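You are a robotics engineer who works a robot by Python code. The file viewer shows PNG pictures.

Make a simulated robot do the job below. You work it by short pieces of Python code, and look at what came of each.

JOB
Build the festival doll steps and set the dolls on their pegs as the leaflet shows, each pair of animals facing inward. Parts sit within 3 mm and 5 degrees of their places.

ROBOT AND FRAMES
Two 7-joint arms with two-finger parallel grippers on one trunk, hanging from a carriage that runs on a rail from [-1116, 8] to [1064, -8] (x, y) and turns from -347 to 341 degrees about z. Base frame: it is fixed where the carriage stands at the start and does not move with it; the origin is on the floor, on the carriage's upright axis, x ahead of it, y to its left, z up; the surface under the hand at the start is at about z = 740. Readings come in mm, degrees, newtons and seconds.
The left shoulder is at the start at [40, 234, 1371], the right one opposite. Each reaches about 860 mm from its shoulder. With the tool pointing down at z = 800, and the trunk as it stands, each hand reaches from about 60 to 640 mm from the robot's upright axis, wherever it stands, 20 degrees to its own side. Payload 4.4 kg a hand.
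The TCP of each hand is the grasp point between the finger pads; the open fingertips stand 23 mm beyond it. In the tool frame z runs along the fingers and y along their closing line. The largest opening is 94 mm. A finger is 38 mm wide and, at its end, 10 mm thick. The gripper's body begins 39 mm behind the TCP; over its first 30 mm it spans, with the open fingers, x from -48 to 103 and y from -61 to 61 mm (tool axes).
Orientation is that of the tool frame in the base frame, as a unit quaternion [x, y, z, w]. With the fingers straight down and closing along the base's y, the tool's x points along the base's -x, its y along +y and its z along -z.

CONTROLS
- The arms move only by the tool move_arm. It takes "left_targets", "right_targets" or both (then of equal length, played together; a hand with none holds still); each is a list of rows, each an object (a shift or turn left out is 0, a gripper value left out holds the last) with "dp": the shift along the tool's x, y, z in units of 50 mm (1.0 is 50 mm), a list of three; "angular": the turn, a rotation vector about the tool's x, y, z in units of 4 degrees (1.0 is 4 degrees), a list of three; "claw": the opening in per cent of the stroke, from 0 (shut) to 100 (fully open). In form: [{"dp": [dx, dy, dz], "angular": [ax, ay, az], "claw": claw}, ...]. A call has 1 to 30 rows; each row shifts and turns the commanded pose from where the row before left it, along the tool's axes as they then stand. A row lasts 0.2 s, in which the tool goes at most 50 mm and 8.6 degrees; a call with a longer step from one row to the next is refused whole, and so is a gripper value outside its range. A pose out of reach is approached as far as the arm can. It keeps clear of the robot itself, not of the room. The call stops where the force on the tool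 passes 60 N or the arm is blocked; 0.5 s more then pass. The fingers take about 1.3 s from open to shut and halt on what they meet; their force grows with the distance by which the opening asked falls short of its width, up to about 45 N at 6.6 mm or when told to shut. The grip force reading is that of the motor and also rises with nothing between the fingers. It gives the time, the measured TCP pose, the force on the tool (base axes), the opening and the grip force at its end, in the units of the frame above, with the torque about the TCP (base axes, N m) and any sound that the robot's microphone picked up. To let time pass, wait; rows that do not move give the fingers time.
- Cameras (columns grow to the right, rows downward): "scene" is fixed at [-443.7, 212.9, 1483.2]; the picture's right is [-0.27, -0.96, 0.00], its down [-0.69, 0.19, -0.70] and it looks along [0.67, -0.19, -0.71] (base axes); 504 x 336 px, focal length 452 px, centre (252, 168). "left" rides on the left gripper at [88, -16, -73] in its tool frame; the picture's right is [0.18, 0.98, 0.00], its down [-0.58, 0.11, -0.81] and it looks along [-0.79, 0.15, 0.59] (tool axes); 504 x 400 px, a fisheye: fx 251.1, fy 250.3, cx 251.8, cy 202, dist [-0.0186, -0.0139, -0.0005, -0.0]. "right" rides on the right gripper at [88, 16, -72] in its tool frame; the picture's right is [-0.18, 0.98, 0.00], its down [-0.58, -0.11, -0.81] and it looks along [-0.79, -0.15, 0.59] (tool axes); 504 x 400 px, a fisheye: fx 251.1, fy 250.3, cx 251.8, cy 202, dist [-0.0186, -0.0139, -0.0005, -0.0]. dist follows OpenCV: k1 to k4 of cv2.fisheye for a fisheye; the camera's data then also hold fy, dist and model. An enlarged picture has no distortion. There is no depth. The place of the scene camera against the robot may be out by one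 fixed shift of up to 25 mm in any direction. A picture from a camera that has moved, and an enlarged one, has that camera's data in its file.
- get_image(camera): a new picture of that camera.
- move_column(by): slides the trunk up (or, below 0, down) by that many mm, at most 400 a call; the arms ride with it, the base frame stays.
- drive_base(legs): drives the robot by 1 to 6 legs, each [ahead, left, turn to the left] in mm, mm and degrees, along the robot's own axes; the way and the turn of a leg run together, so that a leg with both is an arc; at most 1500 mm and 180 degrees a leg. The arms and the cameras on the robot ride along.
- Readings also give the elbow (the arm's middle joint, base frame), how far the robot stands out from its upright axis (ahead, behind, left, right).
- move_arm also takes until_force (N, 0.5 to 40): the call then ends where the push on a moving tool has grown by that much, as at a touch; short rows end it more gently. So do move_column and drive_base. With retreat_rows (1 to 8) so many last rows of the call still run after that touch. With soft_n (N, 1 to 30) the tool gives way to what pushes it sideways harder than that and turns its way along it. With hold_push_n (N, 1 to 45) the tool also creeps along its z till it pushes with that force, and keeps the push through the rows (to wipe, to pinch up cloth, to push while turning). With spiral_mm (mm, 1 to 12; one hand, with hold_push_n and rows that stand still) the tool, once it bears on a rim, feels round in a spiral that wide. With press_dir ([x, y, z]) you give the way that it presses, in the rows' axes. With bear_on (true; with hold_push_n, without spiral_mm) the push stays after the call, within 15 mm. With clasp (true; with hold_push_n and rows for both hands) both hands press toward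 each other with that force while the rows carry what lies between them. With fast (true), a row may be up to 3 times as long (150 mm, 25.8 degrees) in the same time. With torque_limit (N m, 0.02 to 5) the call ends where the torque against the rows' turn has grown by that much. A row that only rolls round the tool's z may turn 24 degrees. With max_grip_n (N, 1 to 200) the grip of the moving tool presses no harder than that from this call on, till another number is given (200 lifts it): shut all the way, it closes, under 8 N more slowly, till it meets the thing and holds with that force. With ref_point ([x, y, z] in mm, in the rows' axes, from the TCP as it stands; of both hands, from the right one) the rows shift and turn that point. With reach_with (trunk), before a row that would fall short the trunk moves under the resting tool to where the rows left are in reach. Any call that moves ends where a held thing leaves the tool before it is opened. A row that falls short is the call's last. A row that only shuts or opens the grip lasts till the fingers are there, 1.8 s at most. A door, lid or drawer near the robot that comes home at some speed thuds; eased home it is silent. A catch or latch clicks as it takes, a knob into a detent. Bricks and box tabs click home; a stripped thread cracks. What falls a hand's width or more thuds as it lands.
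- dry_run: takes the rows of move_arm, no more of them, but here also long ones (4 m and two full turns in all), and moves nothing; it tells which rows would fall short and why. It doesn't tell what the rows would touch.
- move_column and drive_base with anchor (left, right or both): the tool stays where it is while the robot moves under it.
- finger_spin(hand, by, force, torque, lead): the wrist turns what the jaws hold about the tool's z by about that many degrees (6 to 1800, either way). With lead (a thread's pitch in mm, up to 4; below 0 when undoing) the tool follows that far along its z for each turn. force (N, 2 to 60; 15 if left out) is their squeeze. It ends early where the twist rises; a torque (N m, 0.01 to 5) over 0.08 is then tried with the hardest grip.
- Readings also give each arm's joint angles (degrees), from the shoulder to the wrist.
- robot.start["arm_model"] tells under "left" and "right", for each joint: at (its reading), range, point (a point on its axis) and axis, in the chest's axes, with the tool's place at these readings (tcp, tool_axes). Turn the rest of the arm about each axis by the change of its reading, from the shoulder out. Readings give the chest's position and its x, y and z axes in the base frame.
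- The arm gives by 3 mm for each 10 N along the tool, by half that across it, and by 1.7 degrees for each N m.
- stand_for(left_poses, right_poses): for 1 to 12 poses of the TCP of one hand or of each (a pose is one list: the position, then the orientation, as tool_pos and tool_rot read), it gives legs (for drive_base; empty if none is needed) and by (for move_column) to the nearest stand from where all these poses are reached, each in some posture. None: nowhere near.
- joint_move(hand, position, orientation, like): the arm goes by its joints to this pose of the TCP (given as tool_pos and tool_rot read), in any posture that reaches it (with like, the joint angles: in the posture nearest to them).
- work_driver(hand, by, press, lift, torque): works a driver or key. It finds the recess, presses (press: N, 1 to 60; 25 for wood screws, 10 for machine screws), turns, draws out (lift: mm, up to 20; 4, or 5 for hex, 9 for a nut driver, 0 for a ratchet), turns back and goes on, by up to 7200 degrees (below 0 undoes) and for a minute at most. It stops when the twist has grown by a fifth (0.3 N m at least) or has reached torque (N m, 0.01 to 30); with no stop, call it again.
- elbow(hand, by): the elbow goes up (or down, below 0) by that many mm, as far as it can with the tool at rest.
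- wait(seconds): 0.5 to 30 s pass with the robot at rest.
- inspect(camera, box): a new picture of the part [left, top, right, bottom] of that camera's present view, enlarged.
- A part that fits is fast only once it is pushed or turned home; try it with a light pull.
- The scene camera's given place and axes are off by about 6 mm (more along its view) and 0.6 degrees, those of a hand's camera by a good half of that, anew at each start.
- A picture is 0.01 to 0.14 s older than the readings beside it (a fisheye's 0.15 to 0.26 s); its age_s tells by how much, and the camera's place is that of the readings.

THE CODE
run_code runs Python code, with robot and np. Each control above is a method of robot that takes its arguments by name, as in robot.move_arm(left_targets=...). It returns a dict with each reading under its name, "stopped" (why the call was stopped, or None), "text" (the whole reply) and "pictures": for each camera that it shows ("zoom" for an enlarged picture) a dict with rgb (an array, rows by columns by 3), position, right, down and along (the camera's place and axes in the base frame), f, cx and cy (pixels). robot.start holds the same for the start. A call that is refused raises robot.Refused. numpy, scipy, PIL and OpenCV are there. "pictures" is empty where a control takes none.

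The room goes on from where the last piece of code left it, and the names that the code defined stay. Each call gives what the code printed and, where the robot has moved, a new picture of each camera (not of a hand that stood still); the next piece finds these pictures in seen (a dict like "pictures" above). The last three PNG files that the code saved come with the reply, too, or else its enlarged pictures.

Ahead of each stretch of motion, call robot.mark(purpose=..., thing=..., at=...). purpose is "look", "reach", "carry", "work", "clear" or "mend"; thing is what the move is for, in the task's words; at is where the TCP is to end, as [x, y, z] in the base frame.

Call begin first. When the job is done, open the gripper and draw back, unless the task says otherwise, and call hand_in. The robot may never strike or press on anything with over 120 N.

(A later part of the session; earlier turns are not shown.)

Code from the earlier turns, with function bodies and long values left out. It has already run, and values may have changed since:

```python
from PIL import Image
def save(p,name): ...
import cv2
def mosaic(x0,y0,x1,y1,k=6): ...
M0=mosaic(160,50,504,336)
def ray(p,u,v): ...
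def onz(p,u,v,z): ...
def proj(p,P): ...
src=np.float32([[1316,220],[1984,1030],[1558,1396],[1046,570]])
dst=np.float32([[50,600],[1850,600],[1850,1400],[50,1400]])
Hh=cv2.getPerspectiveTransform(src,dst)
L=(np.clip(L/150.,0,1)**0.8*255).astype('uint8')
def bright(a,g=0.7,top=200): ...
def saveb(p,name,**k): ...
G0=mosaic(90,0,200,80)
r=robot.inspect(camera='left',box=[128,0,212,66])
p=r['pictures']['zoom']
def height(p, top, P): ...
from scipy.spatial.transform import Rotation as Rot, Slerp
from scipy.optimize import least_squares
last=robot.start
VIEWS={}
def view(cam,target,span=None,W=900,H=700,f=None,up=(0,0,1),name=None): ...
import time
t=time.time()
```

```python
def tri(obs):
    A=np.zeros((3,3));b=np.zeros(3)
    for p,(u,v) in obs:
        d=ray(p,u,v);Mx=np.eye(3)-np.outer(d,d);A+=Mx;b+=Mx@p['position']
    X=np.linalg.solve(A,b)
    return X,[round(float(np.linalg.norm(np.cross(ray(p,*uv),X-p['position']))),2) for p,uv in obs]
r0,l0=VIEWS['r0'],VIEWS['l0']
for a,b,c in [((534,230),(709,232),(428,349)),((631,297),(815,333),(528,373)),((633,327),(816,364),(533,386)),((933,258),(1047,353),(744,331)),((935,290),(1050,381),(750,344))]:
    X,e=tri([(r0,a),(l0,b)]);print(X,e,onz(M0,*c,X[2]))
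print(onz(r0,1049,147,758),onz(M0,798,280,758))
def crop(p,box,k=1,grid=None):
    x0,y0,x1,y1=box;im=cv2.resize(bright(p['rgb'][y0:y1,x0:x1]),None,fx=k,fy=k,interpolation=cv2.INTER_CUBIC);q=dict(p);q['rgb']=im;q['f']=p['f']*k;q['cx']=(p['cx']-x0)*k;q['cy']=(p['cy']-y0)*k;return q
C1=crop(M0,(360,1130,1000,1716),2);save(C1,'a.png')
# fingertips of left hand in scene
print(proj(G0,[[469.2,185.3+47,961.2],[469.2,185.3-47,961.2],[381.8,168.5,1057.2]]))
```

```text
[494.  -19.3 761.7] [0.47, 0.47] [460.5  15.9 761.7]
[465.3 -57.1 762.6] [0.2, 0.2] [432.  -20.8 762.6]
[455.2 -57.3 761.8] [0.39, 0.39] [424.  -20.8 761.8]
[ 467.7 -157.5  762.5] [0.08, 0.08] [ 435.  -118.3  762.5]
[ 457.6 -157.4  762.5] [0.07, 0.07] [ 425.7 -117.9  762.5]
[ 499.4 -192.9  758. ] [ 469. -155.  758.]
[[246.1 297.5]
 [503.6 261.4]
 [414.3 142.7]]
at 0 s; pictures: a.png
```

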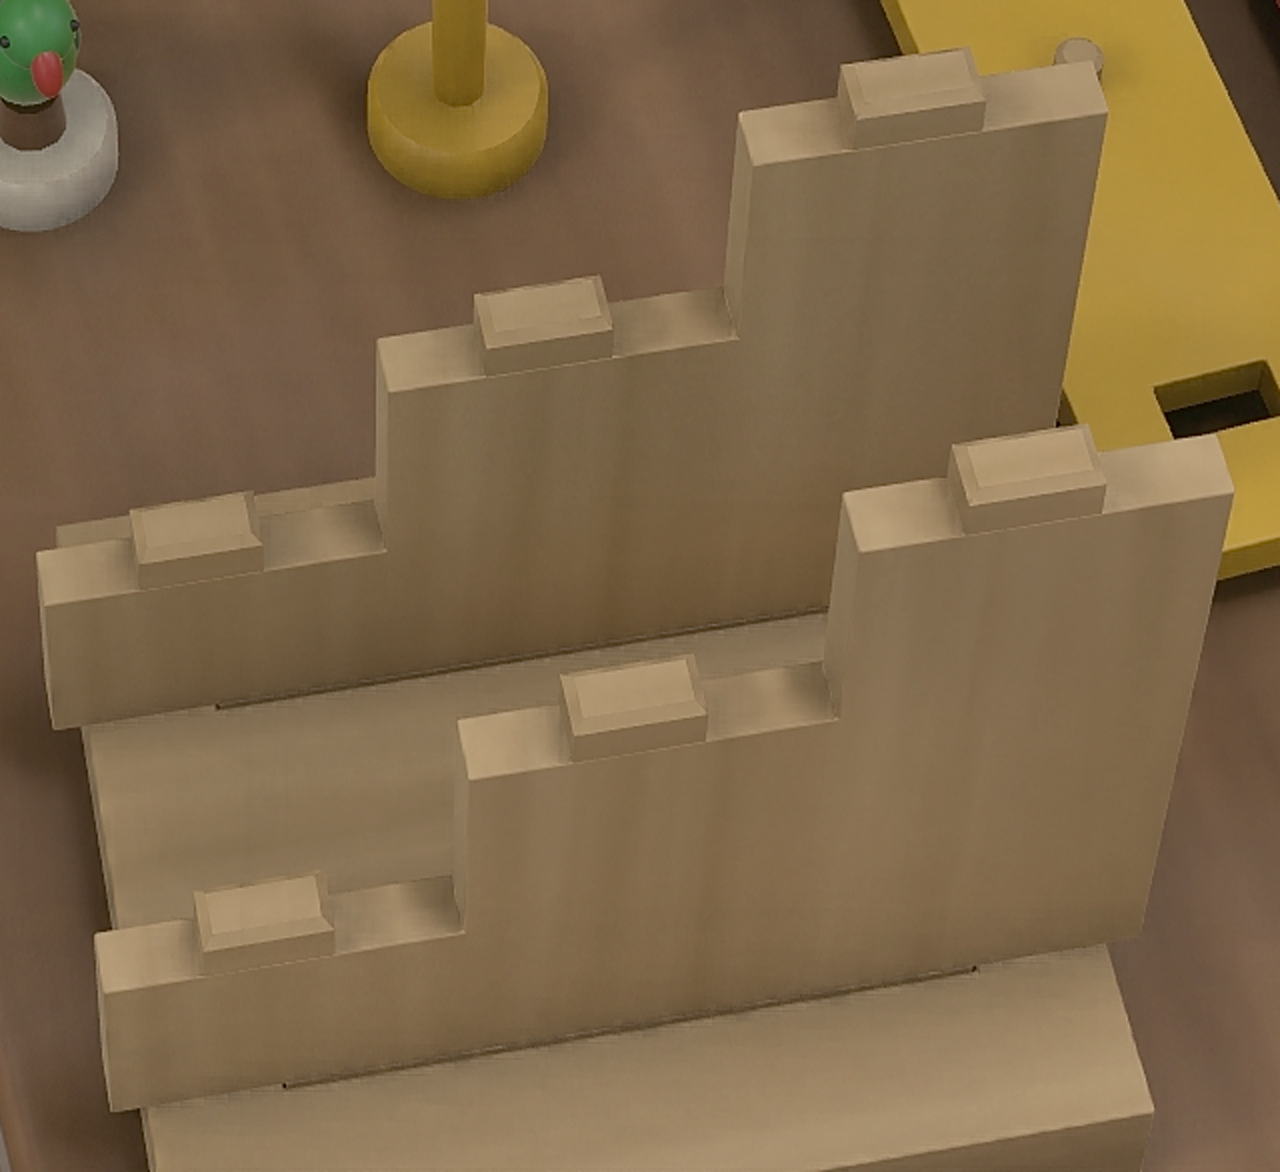

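```python
PAR={}  # name: [value, prior mean, sigma]
def par(n,v,s): PAR[n]=[np.atleast_1d(np.array(v,float)),np.atleast_1d(np.array(v,float)),np.broadcast_to(np.array(s,float),np.atleast_1d(np.array(v,float)).shape).copy()]
par('scene',[0]*6,[18,18,18,.6,.6,.6]);par('left',[0]*6,[2.5]*3+[.35]*3);par('right',[0]*6,[2.5]*3+[.35]*3)
def vals(): return {k:v[0] for k,v in PAR.items()}
def corr(p,V=None):
    V=V or vals();cam=p.get('cam','scene');c=V[cam];q=dict(p)
    if cam=='scene': R=Rot.from_rotvec(c[3:],degrees=True).as_matrix();pos=p['position']+c[:3]
    else:
        R0=p['R0'];R=Rot.from_rotvec(R0@c[3:],degrees=True).as_matrix();pos=p['position']+R0@c[:3]
        k=p.get('stand')
        if k in V:
            T=p[cam+'_pose'][0];Rn=Rot.from_rotvec(V[k][3:],degrees=True).as_matrix();pos=T+V[k][:3]+Rn@(pos-T);R=Rn@R
    q['position']=pos
    for a in('right','down','along'): q[a]=R@p[a]
    return q
def Rz(a): a=np.radians(a);return np.array([[np.cos(a),-np.sin(a),0],[np.sin(a),np.cos(a),0],[0,0,1]])
def at(pose,l): return pose[:3]+Rz(pose[3])@np.array(l,float)
OBS=[] # (view, fn(V)->3D, uv, sigma px)
EXTRA=[]
def ob(p,fn,uv,s=1.5): OBS.append(({k:v for k,v in p.items() if k!='rgb'},fn,np.array(uv,float),s))
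def solve(free=None,show=True,thr=2.5):
    ks=[k for k in PAR if free is None or k in free];sz=[len(PAR[k][0]) for k in ks];off=np.r_[0,np.cumsum(sz)]
    def un(x):
        V=vals();V.update({k:x[off[i]:off[i+1]] for i,k in enumerate(ks)});return V
    def res(x):
        V=un(x);r=[];cache={}
        for p,fn,uv,s in OBS:
            key=(p['position'].tobytes(),p['along'].tobytes(),p['cx'],p['cy'],p['f'])
            if key not in cache: cache[key]=corr(p,V)
            r.append((proj(cache[key],fn(V))[0]-uv)/s)
        for e in EXTRA: r.append(np.atleast_1d(e(V)))
        for k in ks: r.append((V[k]-PAR[k][1])/PAR[k][2])
        return np.concatenate(r)
    so=least_squares(res,np.concatenate([PAR[k][0] for k in ks]),loss='soft_l1',f_scale=2,x_scale='jac',max_nfev=30)
    sd=np.sqrt(np.diag(np.linalg.inv(so.jac.T@so.jac)));V=un(so.x)
    for i,k in enumerate(ks):
        PAR[k][0]=V[k].copy()
        if show is True or (show and k in show): print(k,np.array2string(V[k],precision=2),'+-',np.array2string(sd[off[i]:off[i+1]],precision=2))
    r=so.fun[:2*len(OBS)].reshape(-1,2);print('rms',round(float(np.sqrt((r**2).mean())),2),[(i,OBS[i][2].tolist(),np.round(r[i]*OBS[i][3],1).tolist()) for i in np.where(np.hypot(*r.T)>thr)[0]])
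par('tz',740,3)
par('base',[370,-110,760,2],[50,50,20,10]);par('bd',[125,85,91,5,50],5)
def bc(sx,sy,top=1,n='base'): return lambda V: at(V[n],[sx*V['bd'][0],sy*V['bd'][1],0 if top else V['tz'][0]-V[n][2]])
def sl(w,sx,sy,n='base'): return lambda V: at(V[n],[w*V['bd'][2]+sx*V['bd'][3],sy*V['bd'][4],0])
for fn,a,b,c in [(bc(1,1),(534,230),(709,232),(428,349)),(sl(1,1,1),(631,297),(815,333),(528,373)),(sl(1,-1,1),(633,327),(816,364),(533,386)),(sl(1,1,-1),(933,258),(1047,353),(744,331)),(sl(1,-1,-1),(935,290),(1050,381),(750,344))]:
    ob(r0,fn,a);ob(l0,fn,b);ob(M0,fn,c)
ob(r0,bc(1,-1),(1049,147));ob(M0,bc(1,-1),(798,280));ob(l0,bc(1,1,0),(679,247))
for fn,c in [(bc(-1,1),(610,746)),(bc(-1,1,0),(612,781)),(bc(-1,-1),(1035,653)),(bc(-1,-1,0),(1030,688)),(sl(-1,1,1),(670,658)),(sl(-1,-1,1),(677,674)),(sl(-1,1,-1),(910,606)),(sl(-1,-1,-1),(918,622))]: ob(M0,fn,c)
par('pd',[72,24,4.5,30,75,120],5);par('A',[0,50,760,0],[50,50,20,10]);par('B',[-50,50,760,0],[50,50,20,10])
def pp(n,sx,iy,ih): return lambda V: at(V[n],[sx*V['pd'][2],[V['pd'][0],V['pd'][1],-V['pd'][1],-V['pd'][0]][iy],0 if ih==0 else V['pd'][2+ih]])
idx=[(-1,0,0),(-1,0,1),(1,0,1),(-1,1,1),(-1,1,2),(1,1,2),(-1,2,2),(-1,2,3),(1,2,3),(-1,3,3),(1,3,3),(-1,3,0)]
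for i,uv in zip(idx,[(52,729),(49,603),(37,552),(386,551),(390,392),(378,339),(737,338),(753,166),(738,113),(1107,113),(1091,61)]): ob(C1,pp('A',*i),uv,2)
for i,uv in zip(idx,[(111,1111),(107,993),(95,935),(464,932),(471,779),(458,720),(839,717),(861,552),(843,493),(1233,492),(1216,435),(1141,936)]): ob(C1,pp('B',*i),uv,2)
par('kd',[115,22,8],4)
def kc(n,sx,sy,top=1): return lambda V: at(V[n],[sx*V['kd'][0],sy*V['kd'][1],0 if top else -V['kd'][2]])
for n,pts in dict(Y=[((1,1),(690,853)),((1,-1),(809,828)),((-1,-1),(1069,1380)),((-1,-1,0),(1067,1395))],R=[((1,1),(854,818)),((1,-1),(972,796)),((-1,1),(1122,1366)),((-1,-1),(1258,1331)),((-1,1,0),(1121,1381))],Bl=[((1,1),(1015,785)),((1,-1),(1130,762)),((-1,1),(1310,1318)),((-1,-1),(1443,1285)),((-1,1,0),(1308,1332))]).items():
    par(n,[80,-100,760,0],[100,100,20,10])
    for i,uv in pts: ob(M0,kc(n,*i),uv)
ob(G0,lambda V:np.array([469.2,185.3+52,961.2]),(172,380),6);ob(G0,lambda V:np.array([469.2,185.3-52,961.2]),(461,339),6)
solve()
```

```text
scene [ 8.32 -5.36 28.47 -0.34 -0.67 -0.78] +- [8.96 6.31 7.05 0.14 0.25 0.36]
left [-0.06  6.59  1.74 -0.65 -0.04 -0.68] +- [2.18 4.04 2.39 0.47 0.3  0.38]
right [ 3.19  7.8   0.54 -0.52  0.53  0.86] +- [2.93 4.52 2.25 0.43 0.39 0.4 ]
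tz [758.36] +- [4.95]
base [ 376.48 -103.03  778.16    1.22] +- [3.43 2.92 4.81 0.35]
bd [127.46  86.63  93.59   4.91  49.86] +- [1.39 0.89 1.05 0.18 0.51]
pd [ 79.7   26.6    4.64  37.28  82.17 126.6 ] +- [1.65 0.56 0.13 0.96 1.87 2.81]
A [-13.28  54.99 736.81  -6.37] +- [10.84  4.87 15.55  0.42]
B [-71.98  59.9  728.49  -6.04] +- [10.08  5.05 15.75  0.39]
kd [122.23  23.43   8.32] +- [2.04 0.44 0.74]
Y [ 88.   -66.7  745.94  -2.26] +- [10.74  7.29 12.8   1.36]
R [  74.94 -120.45  765.43   -0.76] +- [10.25  6.2  11.48  0.39]
Bl [  75.04 -186.31  763.91   -0.72] +- [10.27  7.14 11.48  0.39]
rms 2.45 [(np.int64(2), [428.0, 349.0], [2.8, 3.5]), (np.int64(8), [533.0, 386.0], [3.2, 3.0]), (np.int64(15), [1049.0, 147.0], [4.3, -1.1]), (np.int64(17), [679.0, 247.0], [-4.5, 0.3]), (np.int64(18), [610.0, 746.0], [3.6, -1.1]), (np.int64(20), [1035.0, 653.0], [-3.2, -2.6]), (np.int64(21), [1030.0, 688.0], [-4.5, -1.6]), (np.int64(27), [49.0, 603.0], [-7.0, 2.3]), (np.int64(35), [1107.0, 113.0], [5.9, -0.7]), (np.int64(37), [111.0, 1111.0], [5.7, -2.1]), (np.int64(49), [690.0, 853.0], [23.0, 1.1]), (np.int64(50), [809.0, 828.0], [21.2, 4.2]), (np.int64(51), [1069.0, 1380.0], [0.2, -3.9]), (np.int64(52), [1067.0, 1395.0], [-1.3, -5.1]), (np.int64(63), [172.0, 380.0], [26.4, 42.3]), (np.int64(64), [461.0, 339.0], [18.8, 40.9])]
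at 0 s; pictures: none, as the robot has not moved
```

```python
def solve(free=None,show=True,thr=2.5,it=8):
    ks=[k for k in PAR if free is None or k in free];sz=[len(PAR[k][0]) for k in ks];off=np.r_[0,np.cumsum(sz)]
    def un(x):
        V=vals();V.update({k:x[off[i]:off[i+1]] for i,k in enumerate(ks)});return V
    def res(x):
        V=un(x);r=[];cache={}
        for p,fn,uv,s in OBS:
            key=(p['position'].tobytes(),p['along'].tobytes(),p['cx'],p['cy'],p['f'])
            if key not in cache: cache[key]=corr(p,V)
            r.append((proj(cache[key],fn(V))[0]-uv)/s)
        for e in EXTRA: r.append(np.atleast_1d(e(V)))
        for k in ks: r.append((V[k]-PAR[k][1])/PAR[k][2])
        return np.concatenate(r)
    x=np.concatenate([PAR[k][0] for k in ks]);n=2*len(OBS)
    for i in range(it):
        r=res(x);J=np.array([(res(x+1e-4*e)-r)/1e-4 for e in np.eye(len(x))]).T
        w=np.ones(len(r))
        for j in range(6):
            dx=np.linalg.lstsq(J*w[:,None],-r*w,rcond=None)[0];w[:n]=1/np.sqrt(np.maximum(1,np.abs(r+J@dx)[:n]/2))
        x=x+dx
        if np.abs(dx).max()<0.1: break
    r=res(x);sd=np.sqrt(np.diag(np.linalg.inv(J.T@J)));V=un(x)
    for i,k in enumerate(ks):
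        PAR[k][0]=V[k].copy()
        if show is True or (show and k in show): print(k,np.array2string(V[k],precision=2),'+-',np.array2string(sd[off[i]:off[i+1]],precision=2))
    r=r[:n].reshape(-1,2);print('rms',round(float(np.sqrt((r**2).mean())),2),[(int(i),OBS[i][2].tolist(),np.round(r[i]*OBS[i][3],1).tolist()) for i in np.where(np.hypot(*r.T)>thr)[0]])
EXTRA.append(lambda V:[(V['A'][2]-V['B'][2])/.2,(V['Y'][2]-V['R'][2])/.2,(V['Bl'][2]-V['R'][2])/.2])
solve()
```

```text
scene [  3.51 -12.41   8.08  -0.54  -0.75  -0.56] +- [5.82 4.35 4.14 0.1  0.19 0.26]
left [ 0.37  1.58  1.68 -0.15  0.07 -0.12] +- [1.63 1.85 2.09 0.3  0.25 0.23]
right [ 0.47  2.37  0.08 -0.22 -0.02  0.25] +- [2.16 1.95 2.07 0.29 0.27 0.24]
tz [744.63] +- [2.18]
base [ 370.81 -108.15  763.59    1.31] +- [2.19 1.85 2.09 0.25]
bd [128.9   87.25  94.34   4.97  50.31] +- [0.87 0.52 0.7  0.16 0.31]
pd [ 74.66  24.92   4.33  35.16  77.14 118.77] +- [1.23 0.42 0.1  0.73 1.38 2.07]
A [-39.89  55.59 760.75  -5.88] +- [ 7.57  3.45 11.81  0.3 ]
B [-99.51  61.67 760.77  -5.81] +- [ 6.88  3.56 11.81  0.28]
kd [118.81  22.83   7.95] +- [1.75 0.37 0.61]
Y [ 59.85 -56.55 765.36  -0.5 ] +- [ 7.99  4.28 10.31  0.29]
R [  59.5  -119.96  765.35   -0.51] +- [ 8.    5.1  10.31  0.28]
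Bl [  59.11 -183.55  765.35   -0.49] +- [ 8.02  5.96 10.31  0.29]
rms 0.53 []
at 0 s; pictures: none, as the robot has not moved
```

```python
Mc=corr(M0);Gc=corr(G0);Lp=robot.start['pictures']['left'];Rp=robot.start['pictures']['right']
T=np.array(robot.start['left_tool_pos'])
for n,a,b in [('screw out',(402,182),(124,256)),('screw in',(225,205),(338,274)),('led',(255,127),(298,370)),('rail bottom',(421,200),(95,226)),('tip',(447,345),(158,120))]:
    X,e=tri([(Gc,a),(Lp,b)]);print(n,(X-T)*[-1,1,-1],e)
tz=PAR['tz'][0][0]
for n,b,t in [('tower',(386,763),(379,640)),('p1',(427,598),(428,505)),('p2',(377,1212),(377,1122)),('pot',(287,1083),(279,962)),('el1',(208,476),(200,385)),('el2',(218,665),(204,543)),('a1',(463,982),(463,850)),('a2',(589,1193),(589,1050))]:
    print(n,onz(Mc,*b,tz),height(Mc,t,onz(Mc,*b,tz))[2]-tz)
ac=(onz(Mc,463,982,tz)+onz(Mc,589,1193,tz))/2;print('arch top bead',height(Mc,(523,897),ac))
a=onz(Mc,1562,1438,tz);b=onz(Mc,1029,567,tz);print(a,b)
# leaflet side edge: in the vertical plane through b, square to a-b
e=(b-a)/np.linalg.norm(b-a);d=ray(Mc,1350,149);X=Mc['position']+d*((b-Mc['position'])@e)/(d@e);print(X)
nn=np.cross(e,X-b);nn/=np.linalg.norm(nn);d=ray(Mc,2040,450);print('top',Mc['position']+d*((b-Mc['position'])@nn)/(d@nn))
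Image.fromarray(np.hstack([cv2.resize(bright(q['rgb']),None,fx=1.6,fy=1.6)[::-1,::-1] for q in(Lp,Rp)])).save('a.png')
saveb(view('scene',[450,-100,800],f=800,W=1000,H=800),'b.png')
```

```text
screw out [ 25.3 -39.3 -50.7] [1.38, 1.38]
screw in [ 23.1  21.5 -49.8] [1.1, 1.1]
led [ 22.9   6.9 -76.9] [0.49, 0.49]
rail bottom [ 39.5 -43.4 -50.4] [1.44, 1.44]
tip [ 22.1 -46.   14.5] [0.02, 0.02]
tower [272.9  56.2 744.6] 64.8136501176532
p1 [359.7  17.9 744.6] 49.68822674793512
p2 [ 72.9 107.8 744.6] 48.91494086548778
pot [133.1 125.1 744.6] 64.19668115696027
el1 [460.5  89.1 744.6] 48.99178244511745
el2 [344.  107.7 744.6] 64.42503928882729
a1 [159.8  55.5 744.6] 69.55418687020415
a2 [ 61.   38.4 744.6] 76.21742273225925
arch top bead [110.4  47.  841.7]
[-108.7 -224.4  744.6] [ 310.3 -226.8  744.6]
[ 309.7 -330.6  929.1]
top [  15.1 -372.5 1006.6]
at 0 s; pictures: a.png, b.png
```

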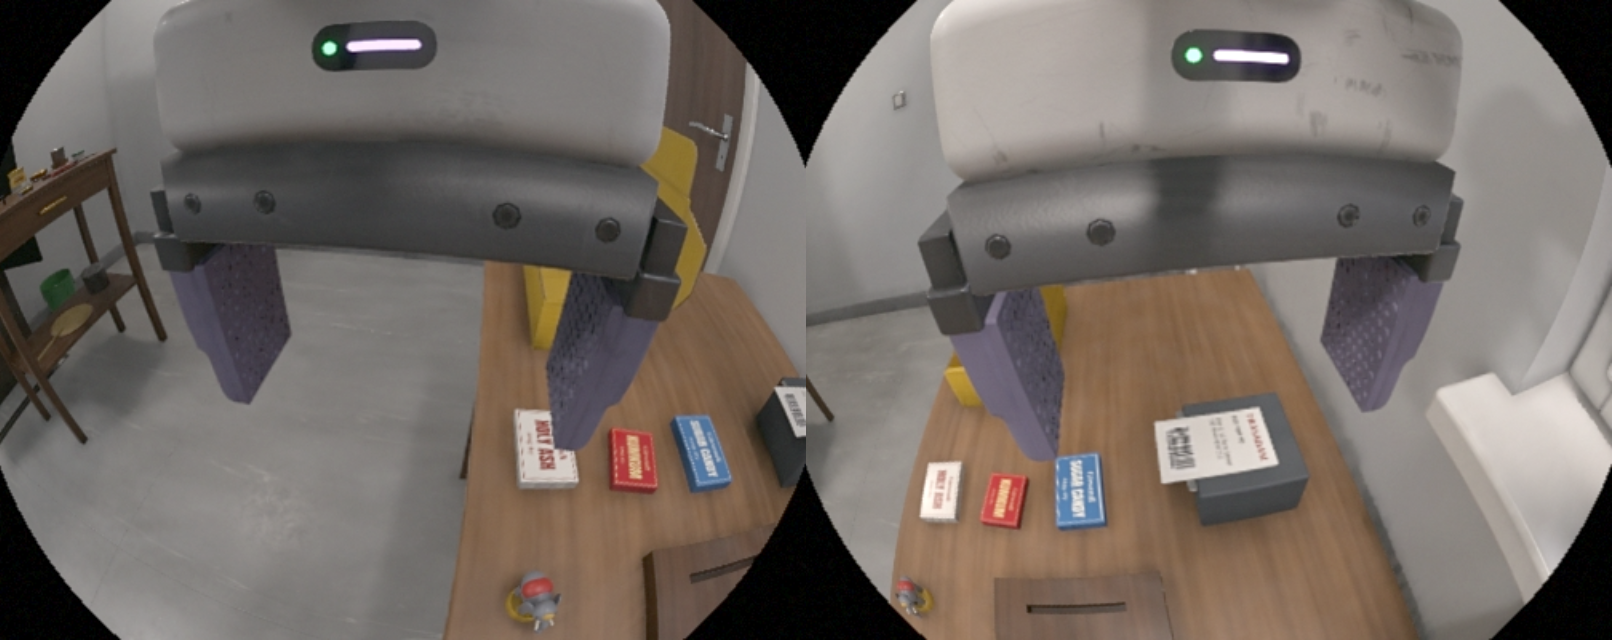

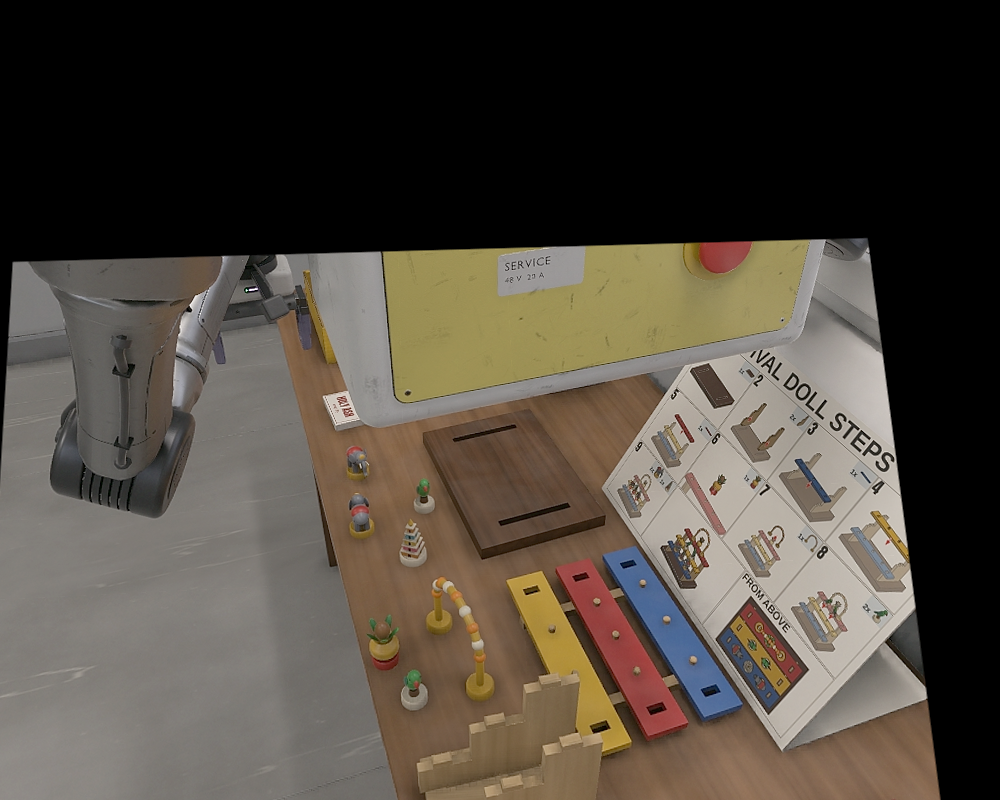

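```python
Wr=view('right',[700,-600,900],f=420,W=1100,H=800);save(Wr,'a.png')
Ws=mosaic(330,0,504,130,k=4);saveb(Ws,'b.png')
print('table back edge',onz(Mc,1215,180,tz),onz(Mc,2030,1215,tz),onz(Rp,160,105,tz))
print('far wall',onz(Rp,400,213,0),onz(Rp,470,203,0),onz(Lp,260,238,0))
```

```text
table back edge [ 549.1 -428.   744.6] [ -78.2 -417.6  744.6] [ 575.3 -435.6  744.6]
far wall [2352.   851.4   -0. ] [2379.5 1868.2    0. ] [2316.3  604.8    0. ]
at 0 s; pictures: a.png, b.png
```

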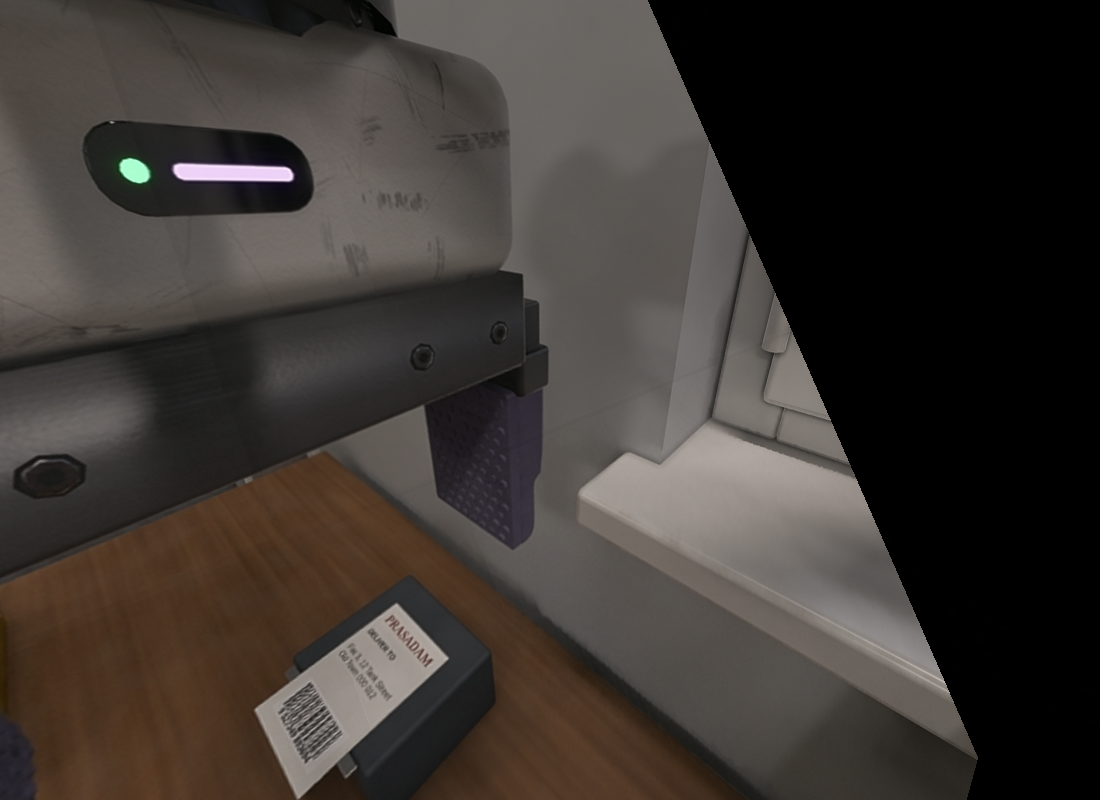

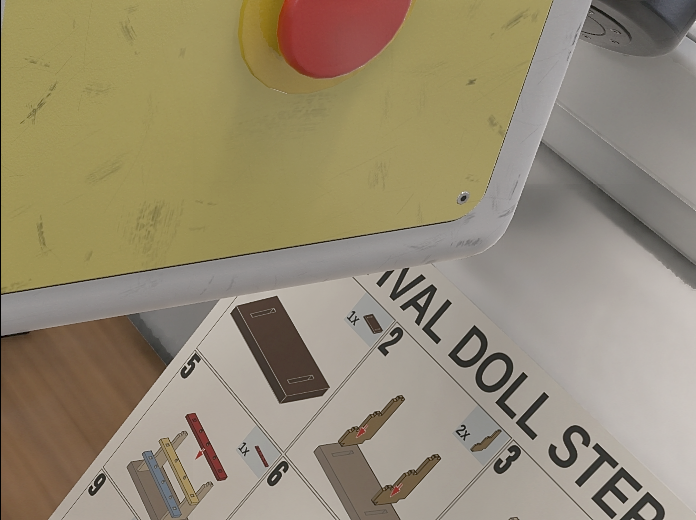

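```python
d1=ray(Wr,780,445);d2=ray(corr(Ws),600,178);o1=Wr['position'];o2=corr(Ws)['position']
t=np.linalg.solve(np.c_[d1[1:],-d2[1:]],(o2-o1)[1:]);X=o1+t[0]*d1;print(X,o2+t[1]*d2)
for z in (X[2],900): print(onz(Wr,662,463,z),onz(Wr,582,490,z))
AM=robot.start['arm_model']
def fk(h,q):
    m=AM[h];R=np.eye(3);t=np.zeros(3);pts=[]
    for a,p,q0,qi in zip(m['axis'],m['point'],m['at'],q):
        a=np.array(a)/np.linalg.norm(a);p=np.array(p);pts.append(R@p+t);Ri=Rot.from_rotvec(a*np.radians(qi-q0)).as_matrix()
        t=R@(p-Ri@p)+t;R=R@Ri
    return R@m['tcp']+t,R@np.array(m['tool_axes']).T,np.array(pts)
def tool(psi,lean=0,leandir=90):
    # psi: direction of tool x; lean: the wrist leans by this much toward leandir
    R=Rz(psi)@np.diag([1.,-1,-1]);a=np.radians(leandir)
    return Rot.from_rotvec(np.radians(lean)*np.array([-np.sin(a),np.cos(a),0])).as_matrix()@R
def ik(h,P,R,st,q0=None):
    c,hd,dz=st;C=np.array([c,0,1370+dz]);Rc=Rz(hd);Pl=Rc.T@(P-C);Rl=Rc.T@R;rg=np.array(AM[h]['range']);best=None
    for j7 in ([-120,0,120] if q0 is None else [None]):
        q=np.array(AM[h]['at'] if q0 is None else q0,float)
        if j7 is not None:q[6]=j7
        qq=q.copy()
        def f(q):
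            p,r,_=fk(h,q);return np.r_[p-Pl,Rot.from_matrix(r@Rl.T).as_rotvec()*300,(q-qq)[:6]*.01]
        so=least_squares(f,np.clip(q,rg[:,0]+3.1,rg[:,1]-3.1),bounds=(rg[:,0]+3,rg[:,1]-3),max_nfev=40)
        if best is None or so.cost<best.cost:best=so
    return best.x,np.linalg.norm(best.fun[:6]),C+Rc@fk(h,best.x)[2][3]
poses=dict(A=([-45,10,865],tool(84)),B=([-105,15,865],tool(84)),far=([466,-150,865],tool(91)),near=([277,-155,865],tool(91)),farhi=([466,-150,930],tool(91)),blue=([59,-184,775],tool(0)),red=([371,-158,905],tool(1)),arch=([371,-158,1060],tool(1)),el1=([460,89,790],tool(15)),p1=([360,18,790],tool(180)),p1b=([340,-108,900],tool(0)))
for st in [(620,180,-100),(620,200,-60),(640,225,0),(-200,0,0)]:
    print(st)
    for n,(P,R) in poses.items():
        q,e,el=ik('right' if st[1] else 'left',np.array(P),R,st);print('  ',n,q.round(),round(e,1),el.round())
```

```text
[ 425.3 -600.7  943. ] [ 347.8 -600.7  943. ]
[ 493.7 -505.2  943. ] [ 523.8 -432.1  943. ]
[ 518.5 -564.6  900. ] [ 554.9 -476.3  900. ]
(620, 180, -100)
   A [ 64. -16. -30.  10.  21. -75. -62.] 4.0 [ 248.  115. 1141.]
   B [ 70. -12. -85.  10.  76. -68. -60.] 50.5 [ 242.  126. 1148.]
   far [  28.   -6.  -92.  107.   30. -109.   12.] 0.0 [408. 161. 944.]
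   near [  38.   -7.  -75.   87.   36. -102.  -10.] 0.0 [347. 162. 984.]
   farhi [  40.  -10.  -95.  113.   45. -112.   25.] 0.0 [348. 138. 991.]
   blue [ 57. -20. -90.  28.  64. -65.  54.] 48.2 [ 294.   77. 1084.]
   red [  36.   -7.  -82.  102.   38. -111.   95.] 0.0 [359. 156. 976.]
   arch [  63.  -12.  -81.  112.   69. -112.  116.] 0.0 [ 257.  127. 1110.]
   el1 [ 12.  33. -81. 127.  17. -96.  69.] 0.0 [506. 413. 948.]
   p1 [  22.   20.  -76.  112.   27.  -97. -101.] 0.0 [436. 336. 938.]
   p1b [  36.    0.  -78.  107.   38. -110.   91.] 0.0 [354. 206. 971.]
(620, 200, -60)
   A [ 47.  20. -48.  56.  45. -85. -41.] 0.0 [ 205.  213. 1080.]
   B [ 58.  11. -48.  25.  47. -75. -56.] 0.0 [ 178.  141. 1132.]
   far [  26.    5.  -87.  110.   27. -105.   23.] 0.0 [348. 150. 972.]
   near [ 33.  11. -69.  97.  35. -99.   0.] 0.0 [ 288.  171. 1004.]
   farhi [  32.    3.  -87.  117.   35. -112.   31.] 0.0 [317. 124. 994.]
   blue [ 50.  -9. -57.  23.  40. -67.  51.] 0.0 [ 259.   27. 1088.]
   red [  32.    8.  -77.  109.   35. -107.  105.] 0.0 [301. 154. 997.]
   arch [  57.    5.  -79.  122.   65. -112.  128.] 0.0 [ 201.   99. 1113.]
   el1 [  4.  41. -80. 125.  11. -86.  86.] 0.0 [ 402.  406. 1008.]
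   p1 [ 14.  33. -72. 115.  23. -88. -87.] 0.0 [358. 343. 991.]
   p1b [  31.   16.  -73.  115.   35. -106.  101.] 0.0 [294. 209. 997.]
(640, 225, 0)
   A [ 22.  46. -32.  69.  53. -75. -34.] 0.0 [ 173.  231. 1129.]
   B [ 33.  43. -34.  50.  54. -73. -46.] 0.0 [ 151.  183. 1142.]
   far [ 19.  21. -79. 111.  23. -94.  35.] 0.0 [ 286.  123. 1030.]
   near [ 21.  32. -60. 104.  34. -88.  11.] 0.0 [ 226.  165. 1067.]
   farhi [  23.   21.  -79.  121.   28. -104.   39.] 0.0 [ 268.  105. 1041.]
   blue [ 34.  21. -48.  49.  42. -67.  63.] 0.0 [ 210.   64. 1087.]
   red [ 23.  28. -68. 115.  31. -97. 116.] 0.0 [ 239.  141. 1056.]
   arch [  41.   28.  -70.  133.   53. -112.  133.] 0.0 [ 174.   81. 1118.]
   el1 [ -7.  46. -77. 117.   2. -71. 110.] 0.0 [ 291.  333. 1089.]
   p1 [  2.  45. -67. 112.  19. -71. -68.] 0.0 [ 257.  297. 1087.]
   p1b [ 18.  36. -65. 120.  31. -93. 113.] 0.0 [ 227.  199. 1071.]
(-200, 0, 0)
   A [  -6.   15.  -64.  116.    1. -100.  -31.] 0.0 [-183.  305. 1002.]
   B [-10.  18. -70. 119.  -3. -99. -25.] 0.0 [-210.  324. 1009.]
   far [ 60. -20. -90.  16.  70. -59. -48.] 98.7 [ 137.   77. 1202.]
   near [ 41. -19. -60.  41.  27. -79. -36.] 0.0 [  76.   87. 1118.]
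   farhi [ 65. -20. -90.  19.  73. -65. -47.] 76.0 [ 150.   77. 1228.]
   blue [  18.  -15.  -75.   59.   14.  -78. -108.] 0.0 [ -44.  111. 1035.]
   red [  60.  -20.  -90.   26.   67.  -68. -129.] 27.7 [ 136.   77. 1200.]
   arch [  67.  -17.  -71.   42.   56.  -90. -124.] 0.1 [ 164.   95. 1242.]
   el1 [  54.   -7.  -66.   10.   55.  -55. -146.] 53.9 [ 144.  163. 1161.]
   p1 [ 45. -13. -40.  18.  22. -62.  27.] 0.0 [ 110.  132. 1130.]
   p1b [  48.  -14.  -61.   40.   36.  -80. -132.] 0.0 [ 116.  115. 1144.]
at 0 s; pictures: none, as the robot has not moved
```

```python
for a,b in [((780,640),(600,182)),((780,607),(600,135)),((780,445),(685,67))]:
    d1=ray(Wr,*a);d2=ray(corr(Ws),*b);t=np.linalg.solve(np.c_[d1[1:],-d2[1:]],(o2-o1)[1:]);print(o1+t[0]*d1)
Yl=view('left',[850,80,850],f=500,W=700,H=600);Yr=view('right',[850,80,850],f=700,W=700,H=600)
Image.fromarray(np.hstack([bright(Yl['rgb']),bright(Yr['rgb'])])).save('a.png')
Pb=onz(Gc,531,397,tz);print(Pb,height(Gc,(515,268),Pb))
```

```text
[ 373.9 -100.6 1284.5]
[ 369.2  -38.5 1334.2]
[  722.4 -2807.9  -253.8]
[768.8  79.1 744.6] [768.8  79.  817.1]
at 0 s; pictures: a.png
```

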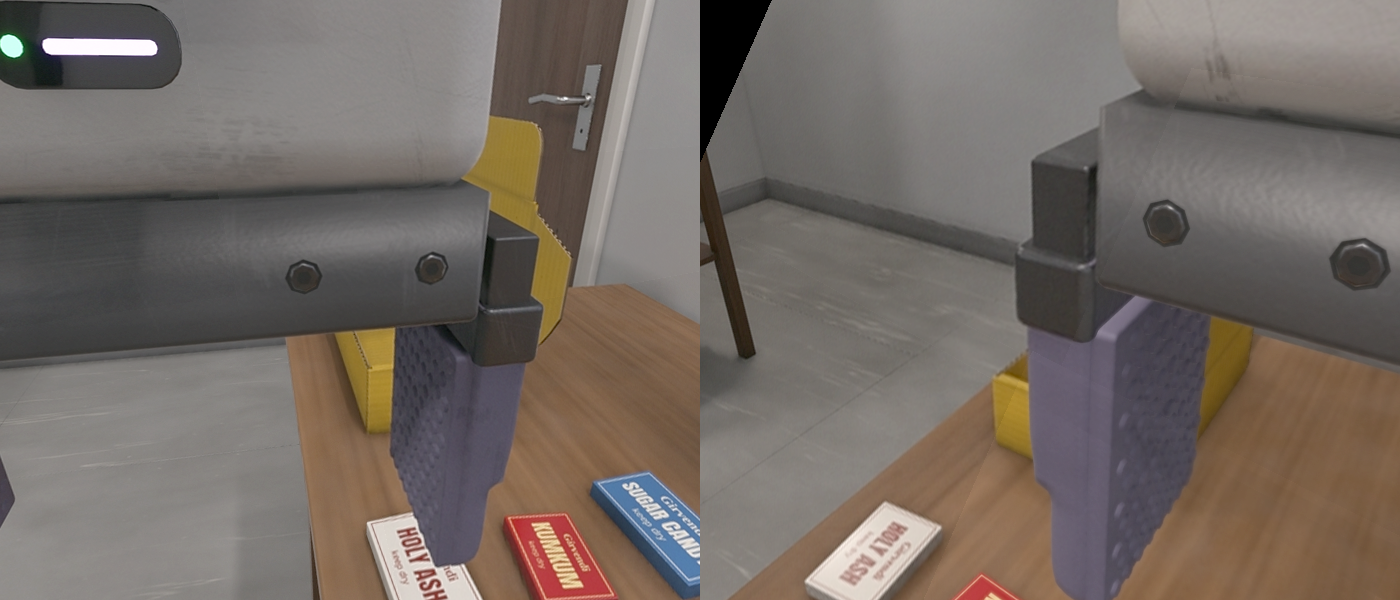

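```python
for uv in [(540,125),(572,258)]:
    d=ray(Yl,*uv);print('lid',[Yl['position']+d*(x-Yl['position'][0])/d[0] for x in(770,1000)])
print('printer',tri([(Rp,(195,82)),(Lp,(2,98))]), 'side table',onz(Lp,400,188,0),onz(Lp,450,124,0))
st=(620,215,0)
for n,(P,R) in poses.items():
    q,e,el=ik('right',np.array(P),R,st);print('  ',n,q.round(),round(e,1),el.round())
for P,R in [([545,-330,1010],tool(-53,25,-53)),([545,-330,1000],tool(-45,20,-45)),([530,-340,1010],tool(-45,20,-45))]:
    q,e,el=ik('left',np.array(P),R,st);print(q.round(),e,el,np.array([620,0,1370])+Rz(215)@fk('left',q)[2][5])
CMD={h:(np.array(last[h+'_tool_pos'],float),Rot.from_quat(last[h+'_tool_rot']).as_matrix()) for h in('left','right')}
def torows(h,ps,claws=None):
    P,R=CMD[h];rows=[]
    for i,(p,r) in enumerate(ps):
        row=dict(dp=(R.T@(p-P)/50).tolist(),angular=(Rot.from_matrix(R.T@r).as_rotvec(degrees=True)/4).tolist())
        if claws is not None and claws[i] is not None: row['claw']=float(claws[i])
        rows.append(row);P,R=p,r
    return rows
def path(h,wps,v=42,w=7.5,blend=40,ease=True):
    # smooth path through waypoints (pos,R), corners rounded, sampled in rows
    pts=[CMD[h]]
    for p,r in wps: pts.append((np.array(p,float),pts[-1][1] if r is None else r))
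    Ps=np.array([p for p,_ in pts]);n=len(pts)-1;s=np.linspace(0,n,200*n+1)
    X=np.array([np.interp(s,np.arange(n+1),Ps[:,k]) for k in range(3)]).T
    Ls=np.linalg.norm(np.diff(Ps,axis=0),axis=1)+1e-6
    for i in range(1,n):
        b=blend[i-1] if np.ndim(blend) else blend
        if b<=0: continue
        a,c=min(.5,b/Ls[i-1]),min(.5,b/Ls[i]);m=(s>=i-a)&(s<=i+c);t=np.where(s[m]<i,(s[m]-(i-a))/a/2,.5+(s[m]-i)/c/2)[:,None]
        X[m]=(1-t)**2*(Ps[i]+a*(Ps[i-1]-Ps[i]))+2*t*(1-t)*Ps[i]+t**2*(Ps[i]+c*(Ps[i+1]-Ps[i]))
    SL=Slerp(np.arange(n+1),Rot.from_matrix([r for _,r in pts]));Rs=SL(s)
    dl=np.maximum(np.linalg.norm(np.diff(X,axis=0),axis=1)/v,np.degrees((Rs[:-1].inv()*Rs[1:]).magnitude())/w)+1e-9
    c=np.r_[0,np.cumsum(dl)];N=1
    while True:
        sp=np.minimum(1,np.minimum(.3+.35*np.arange(N),.3+.35*np.arange(N)[::-1])) if ease else np.ones(N)
        if sp.sum()>=c[-1]-1e-4:break
        N+=1
    ss=np.interp(np.cumsum(sp)/sp.sum()*c[-1],c,s).clip(0,n)
    return [(np.array([np.interp(u,s,X[:,k]) for k in range(3)]),SL(u).as_matrix()) for u in ss]
Pl=Rz(-215)@(np.array([535,-335,1010.])-[620,0,0]);Rl=Rz(-215)@tool(-45,20,-45)
ps=path('left',[(Pl,Rl)]);print(Pl,len(ps));print(robot.dry_run(left_targets=torows('left',ps))['text'])
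```

```text
lid [array([ 770.,  -60., 1026.]), array([1000. , -195.4, 1007.5])]
lid [array([ 770. , -110.9,  910.5]), array([1000. , -276.4,  823.6])]
printer (array([ 571.7, -369.1,  696.6]), [3.91, 3.91]) side table [1415.1 1493.4    0. ] [ 760.9 1492.6    0. ]
   A [ 33.  36. -41.  65.  48. -77. -36.] 0.0 [ 181.  228. 1118.]
   B [ 42.  31. -41.  44.  49. -73. -48.] 0.0 [ 156.  176. 1139.]
   far [ 20.  13. -83. 107.  22. -96.  29.] 0.0 [ 312.  138. 1023.]
   near [ 25.  22. -65.  99.  32. -90.   7.] 0.0 [ 251.  170. 1053.]
   farhi [  25.   13.  -83.  117.   27. -105.   34.] 0.0 [ 291.  120. 1034.]
   blue [ 40.   9. -53.  37.  40. -65.  58.] 0.0 [ 226.   48. 1096.]
   red [ 25.  19. -73. 110.  30. -99. 111.] 0.0 [ 265.  150. 1045.]
   arch [  45.   18.  -76.  128.   53. -112.  130.] 0.0 [ 186.   90. 1117.]
   el1 [ -2.  43. -81. 116.   4. -74. 102.] 0.0 [ 325.  361. 1073.]
   p1 [  6.  39. -70. 110.  19. -75. -76.] 0.0 [ 297.  319. 1063.]
   p1b [ 22.  27. -70. 115.  30. -96. 108.] 0.0 [ 255.  208. 1053.]
[ -19.   23.    1.  140.   49. -106.  -60.] 0.017806457214878862 [ 872.6 -286.5 1033.4] [ 586.2 -384.7 1156.8]
[ -20.   18.    1.  140.   38. -109.  -58.] 0.001785427048066886 [ 862.4 -255.  1023.8] [ 584.2 -369.2 1152.2]
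[ -16.   18.    0.  139.   40. -111.  -56.] 0.001665214179879766 [ 842.8 -272.  1018.9] [ 569.2 -379.2 1162.2]
[ 261.8  225.7 1010. ] 14
every row is in reach
at 0 s; pictures: scene
```

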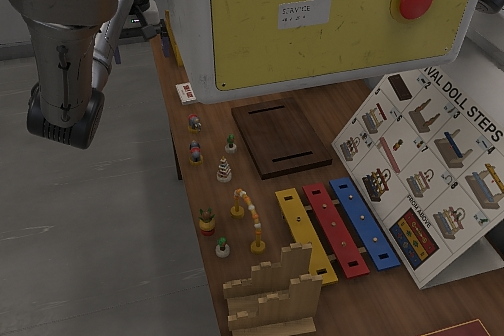

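```python
def rep(r,h='right'):
    R=Rot.from_quat(r[h+'_tool_rot']).as_matrix()
    print('t',r['clock'],'pos',np.array(r[h+'_tool_pos']),'cmd',CMD[h][0],'rot err',np.array2string(Rot.from_matrix(R@CMD[h][1].T).as_rotvec(degrees=True),precision=2),'F',r[h+'_wrist_force'],'Tq',r[h+'_ft_torque'],'gap',r[h+'_finger_gap'],r[h+'_finger_force'],'stop',r['stopped'])
    print('   q',r[h+'_joint angles'],'elbow',r[h+'_elbow'],[l for l in r['text'].split('\n') if not l.startswith(('left_','right_','clock','trunk t','robot x','stands','chest'))])
def go(wps,claw=None,h='right',v=42,w=7.5,blend=40,ease=True,hold=0,**kw):
    global last
    ps=path(h,wps,v,w,blend,ease);ps+= [ps[-1]]*hold
    cl=[None]*len(ps)
    if claw is not None: cl[0]=claw/94*100
    for i in range(0,len(ps),30):
        rows=torows(h,ps[i:i+30],cl[i:i+30]);last=robot.move_arm(**{h+'_targets':rows},**kw);CMD[h]=ps[i:i+30][-1]
        if last['stopped']: break
    rep(last,h);return last
def sync(h='right'): CMD[h]=(np.array(last[h+'_tool_pos'],float),Rot.from_quat(last[h+'_tool_rot']).as_matrix())
robot.mark(purpose='reach',thing='side panel',at=[108,-71,1077])
go([(Rz(-215)@(np.array([520,-345,1015.])-[620,0,0]),Rl)],h='left')
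if not last['stopped']:
    last=robot.drive_base(legs=[[0,0,75],[620*np.cos(np.radians(75.4)),-620*np.sin(np.radians(75.4)),0],[0,0,140]]);print(last['text'])
```

```text
t 3.3 pos [ 279.   226.4 1013.3] cmd [ 279.8  225.2 1015. ] rot err [ 0.16 -0.24  0.26] F [-0.3, -0.4, 0.1] Tq [-0.03, 0.02, -0.02] gap 93.9 0.1 stop None
   q [1.5, 57.6, -34.4, 138.3, 53.3, -77.1, -23.6] elbow [69.6, 540.0, 1159.1] ["left joints allow a turn about the tool's z of: [160.0, -230.0]"]
clock: 19.2
left_tool_pos: [266.3, -93.0, 1014.1]
left_tool_rot: [-0.604, 0.778, 0.107, 0.136]
left_wrist_force: [0.6, -0.3, 0.1]
left_ft_torque: [-0.01, -0.01, 0.0]
left_finger_gap: 93.9
left_finger_force: 0.1
left_joint angles: [1.7, 57.4, -34.4, 138.3, 53.4, -77.4, -23.5]
left_elbow: [326.2, -466.3, 1154.1]
right_tool_pos: [295.0, 401.9, 1078.3]
right_tool_rot: [0.977, -0.213, 0.0, 0.001]
right_wrist_force: [0.8, 1.0, -0.9]
right_ft_torque: [-0.01, 0.02, 0.03]
right_finger_gap: 93.9
right_finger_force: 0.0
right_joint angles: [38.3, 40.6, -43.4, 112.9, 57.3, -108.9, 50.8]
right_elbow: [583.8, 514.9, 1147.8]
the left forearm leant on something, up to 52 N
trunk travel left (down, up): [-508.0, 262.0]
robot x, y, heading: [616.4, -4.5, 155.5]
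stands out: [515.0, 94.0, 620.0, 544.0]
chest position: [615.9, -4.1, 1371.3]
chest axes: [[-0.9092, 0.4163, 0.0], [-0.4163, -0.9092, 0.0], [0.0, 0.0, 1.0]]
hardest press of base, trunk or arm so far: 50 N
stops so far: 1
stopped in leg 3: the robot was blocked (left forearm on something outside, left, 1.14 m up); the commanded pose is now the measured one
at 19 s; hardest press of base, trunk or arm so far: 50 N; pictures: scene, right, left
```

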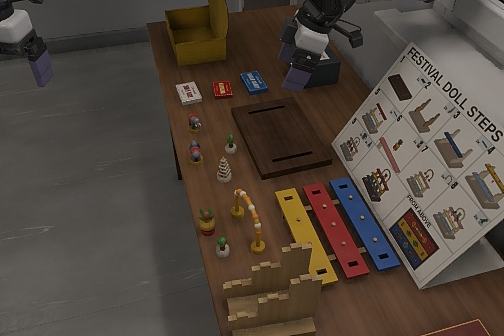

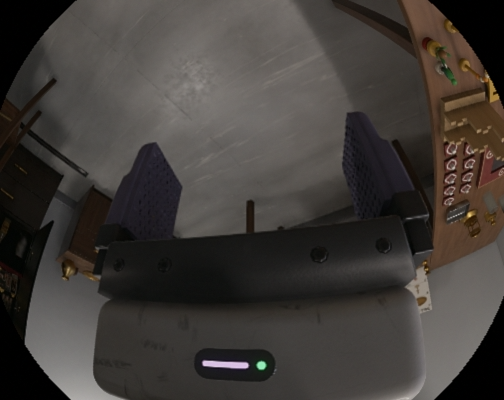

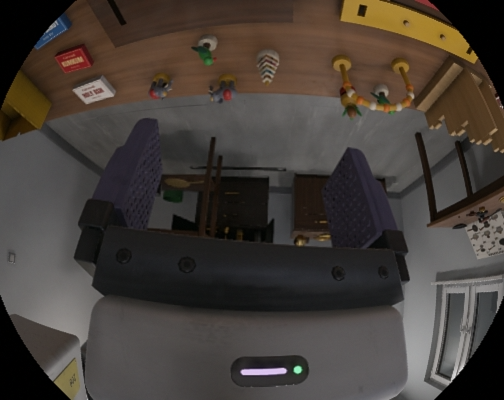

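```python
sync('left');sync('right')
def armpts(h):
    C=np.array(last['chest position']);Rc=np.array(last['chest axes']).T;return C+fk(h,last[h+'_joint angles'])[2]@Rc.T
pts=armpts('left');S_,E_,W_=pts[1],pts[3],pts[5];print(S_,E_,W_);ax=(W_-S_)/np.linalg.norm(W_-S_)
for a in range(-60,61,15):
    E=S_+Rot.from_rotvec(ax*np.radians(a)).apply(E_-S_);print(a,E,'radius',np.hypot(E[0]-616,E[1]+4).round(),'to leaflet corner',min(np.linalg.norm(E+(W_-E)*t-[310,-372,1007]) for t in np.linspace(0,1,20)).round())
M1=mosaic(160,50,504,336)
d=np.abs(cv2.GaussianBlur(M1['rgb'],(0,0),2).astype(int)-cv2.GaussianBlur(M0['rgb'],(0,0),2)).max(2)
Image.fromarray(cv2.resize((d*6).clip(0,255).astype('uint8'),None,fx=.3,fy=.3,interpolation=cv2.INTER_AREA)).save('a.png')
l1=view('left',[250,40,770],W=1900,H=800,f=900,name='l1');saveb(l1,'b.png',g=.8,top=230)
saveb(view('scene',last['left_tool_pos']+np.array([0,0,50]),span=260,W=700,H=600,name='s_l1'),'c.png')
```

```text
[ 482.  -200.5 1371.3] [ 325.3 -465.3 1155.5] [ 254.  -146.4 1167. ]
-60 [ 509.6 -266.7 1002.4] radius 283.0 to leaflet corner 191.0
-45 [ 475.5 -337.9 1021.6] radius 362.0 to leaflet corner 146.0
-30 [ 431.4 -397.3 1055.2] radius 434.0 to leaflet corner 114.0
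-15 [ 380.1 -440.7 1100.9] radius 496.0 to leaflet corner 116.0
0 [ 325.3 -465.3 1155.5] radius 545.0 to leaflet corner 152.0
15 [ 270.6 -469.3 1215.5] radius 580.0 to leaflet corner 197.0
30 [ 219.8 -452.5 1276.6] radius 598.0 to leaflet corner 238.0
45 [ 176.3 -416.1 1334.8] radius 603.0 to leaflet corner 267.0
60 [ 143.2 -362.4 1386. ] radius 593.0 to leaflet corner 281.0
at 19 s; hardest press of base, trunk or arm so far: 50 N; pictures: a.png, b.png, c.png
```

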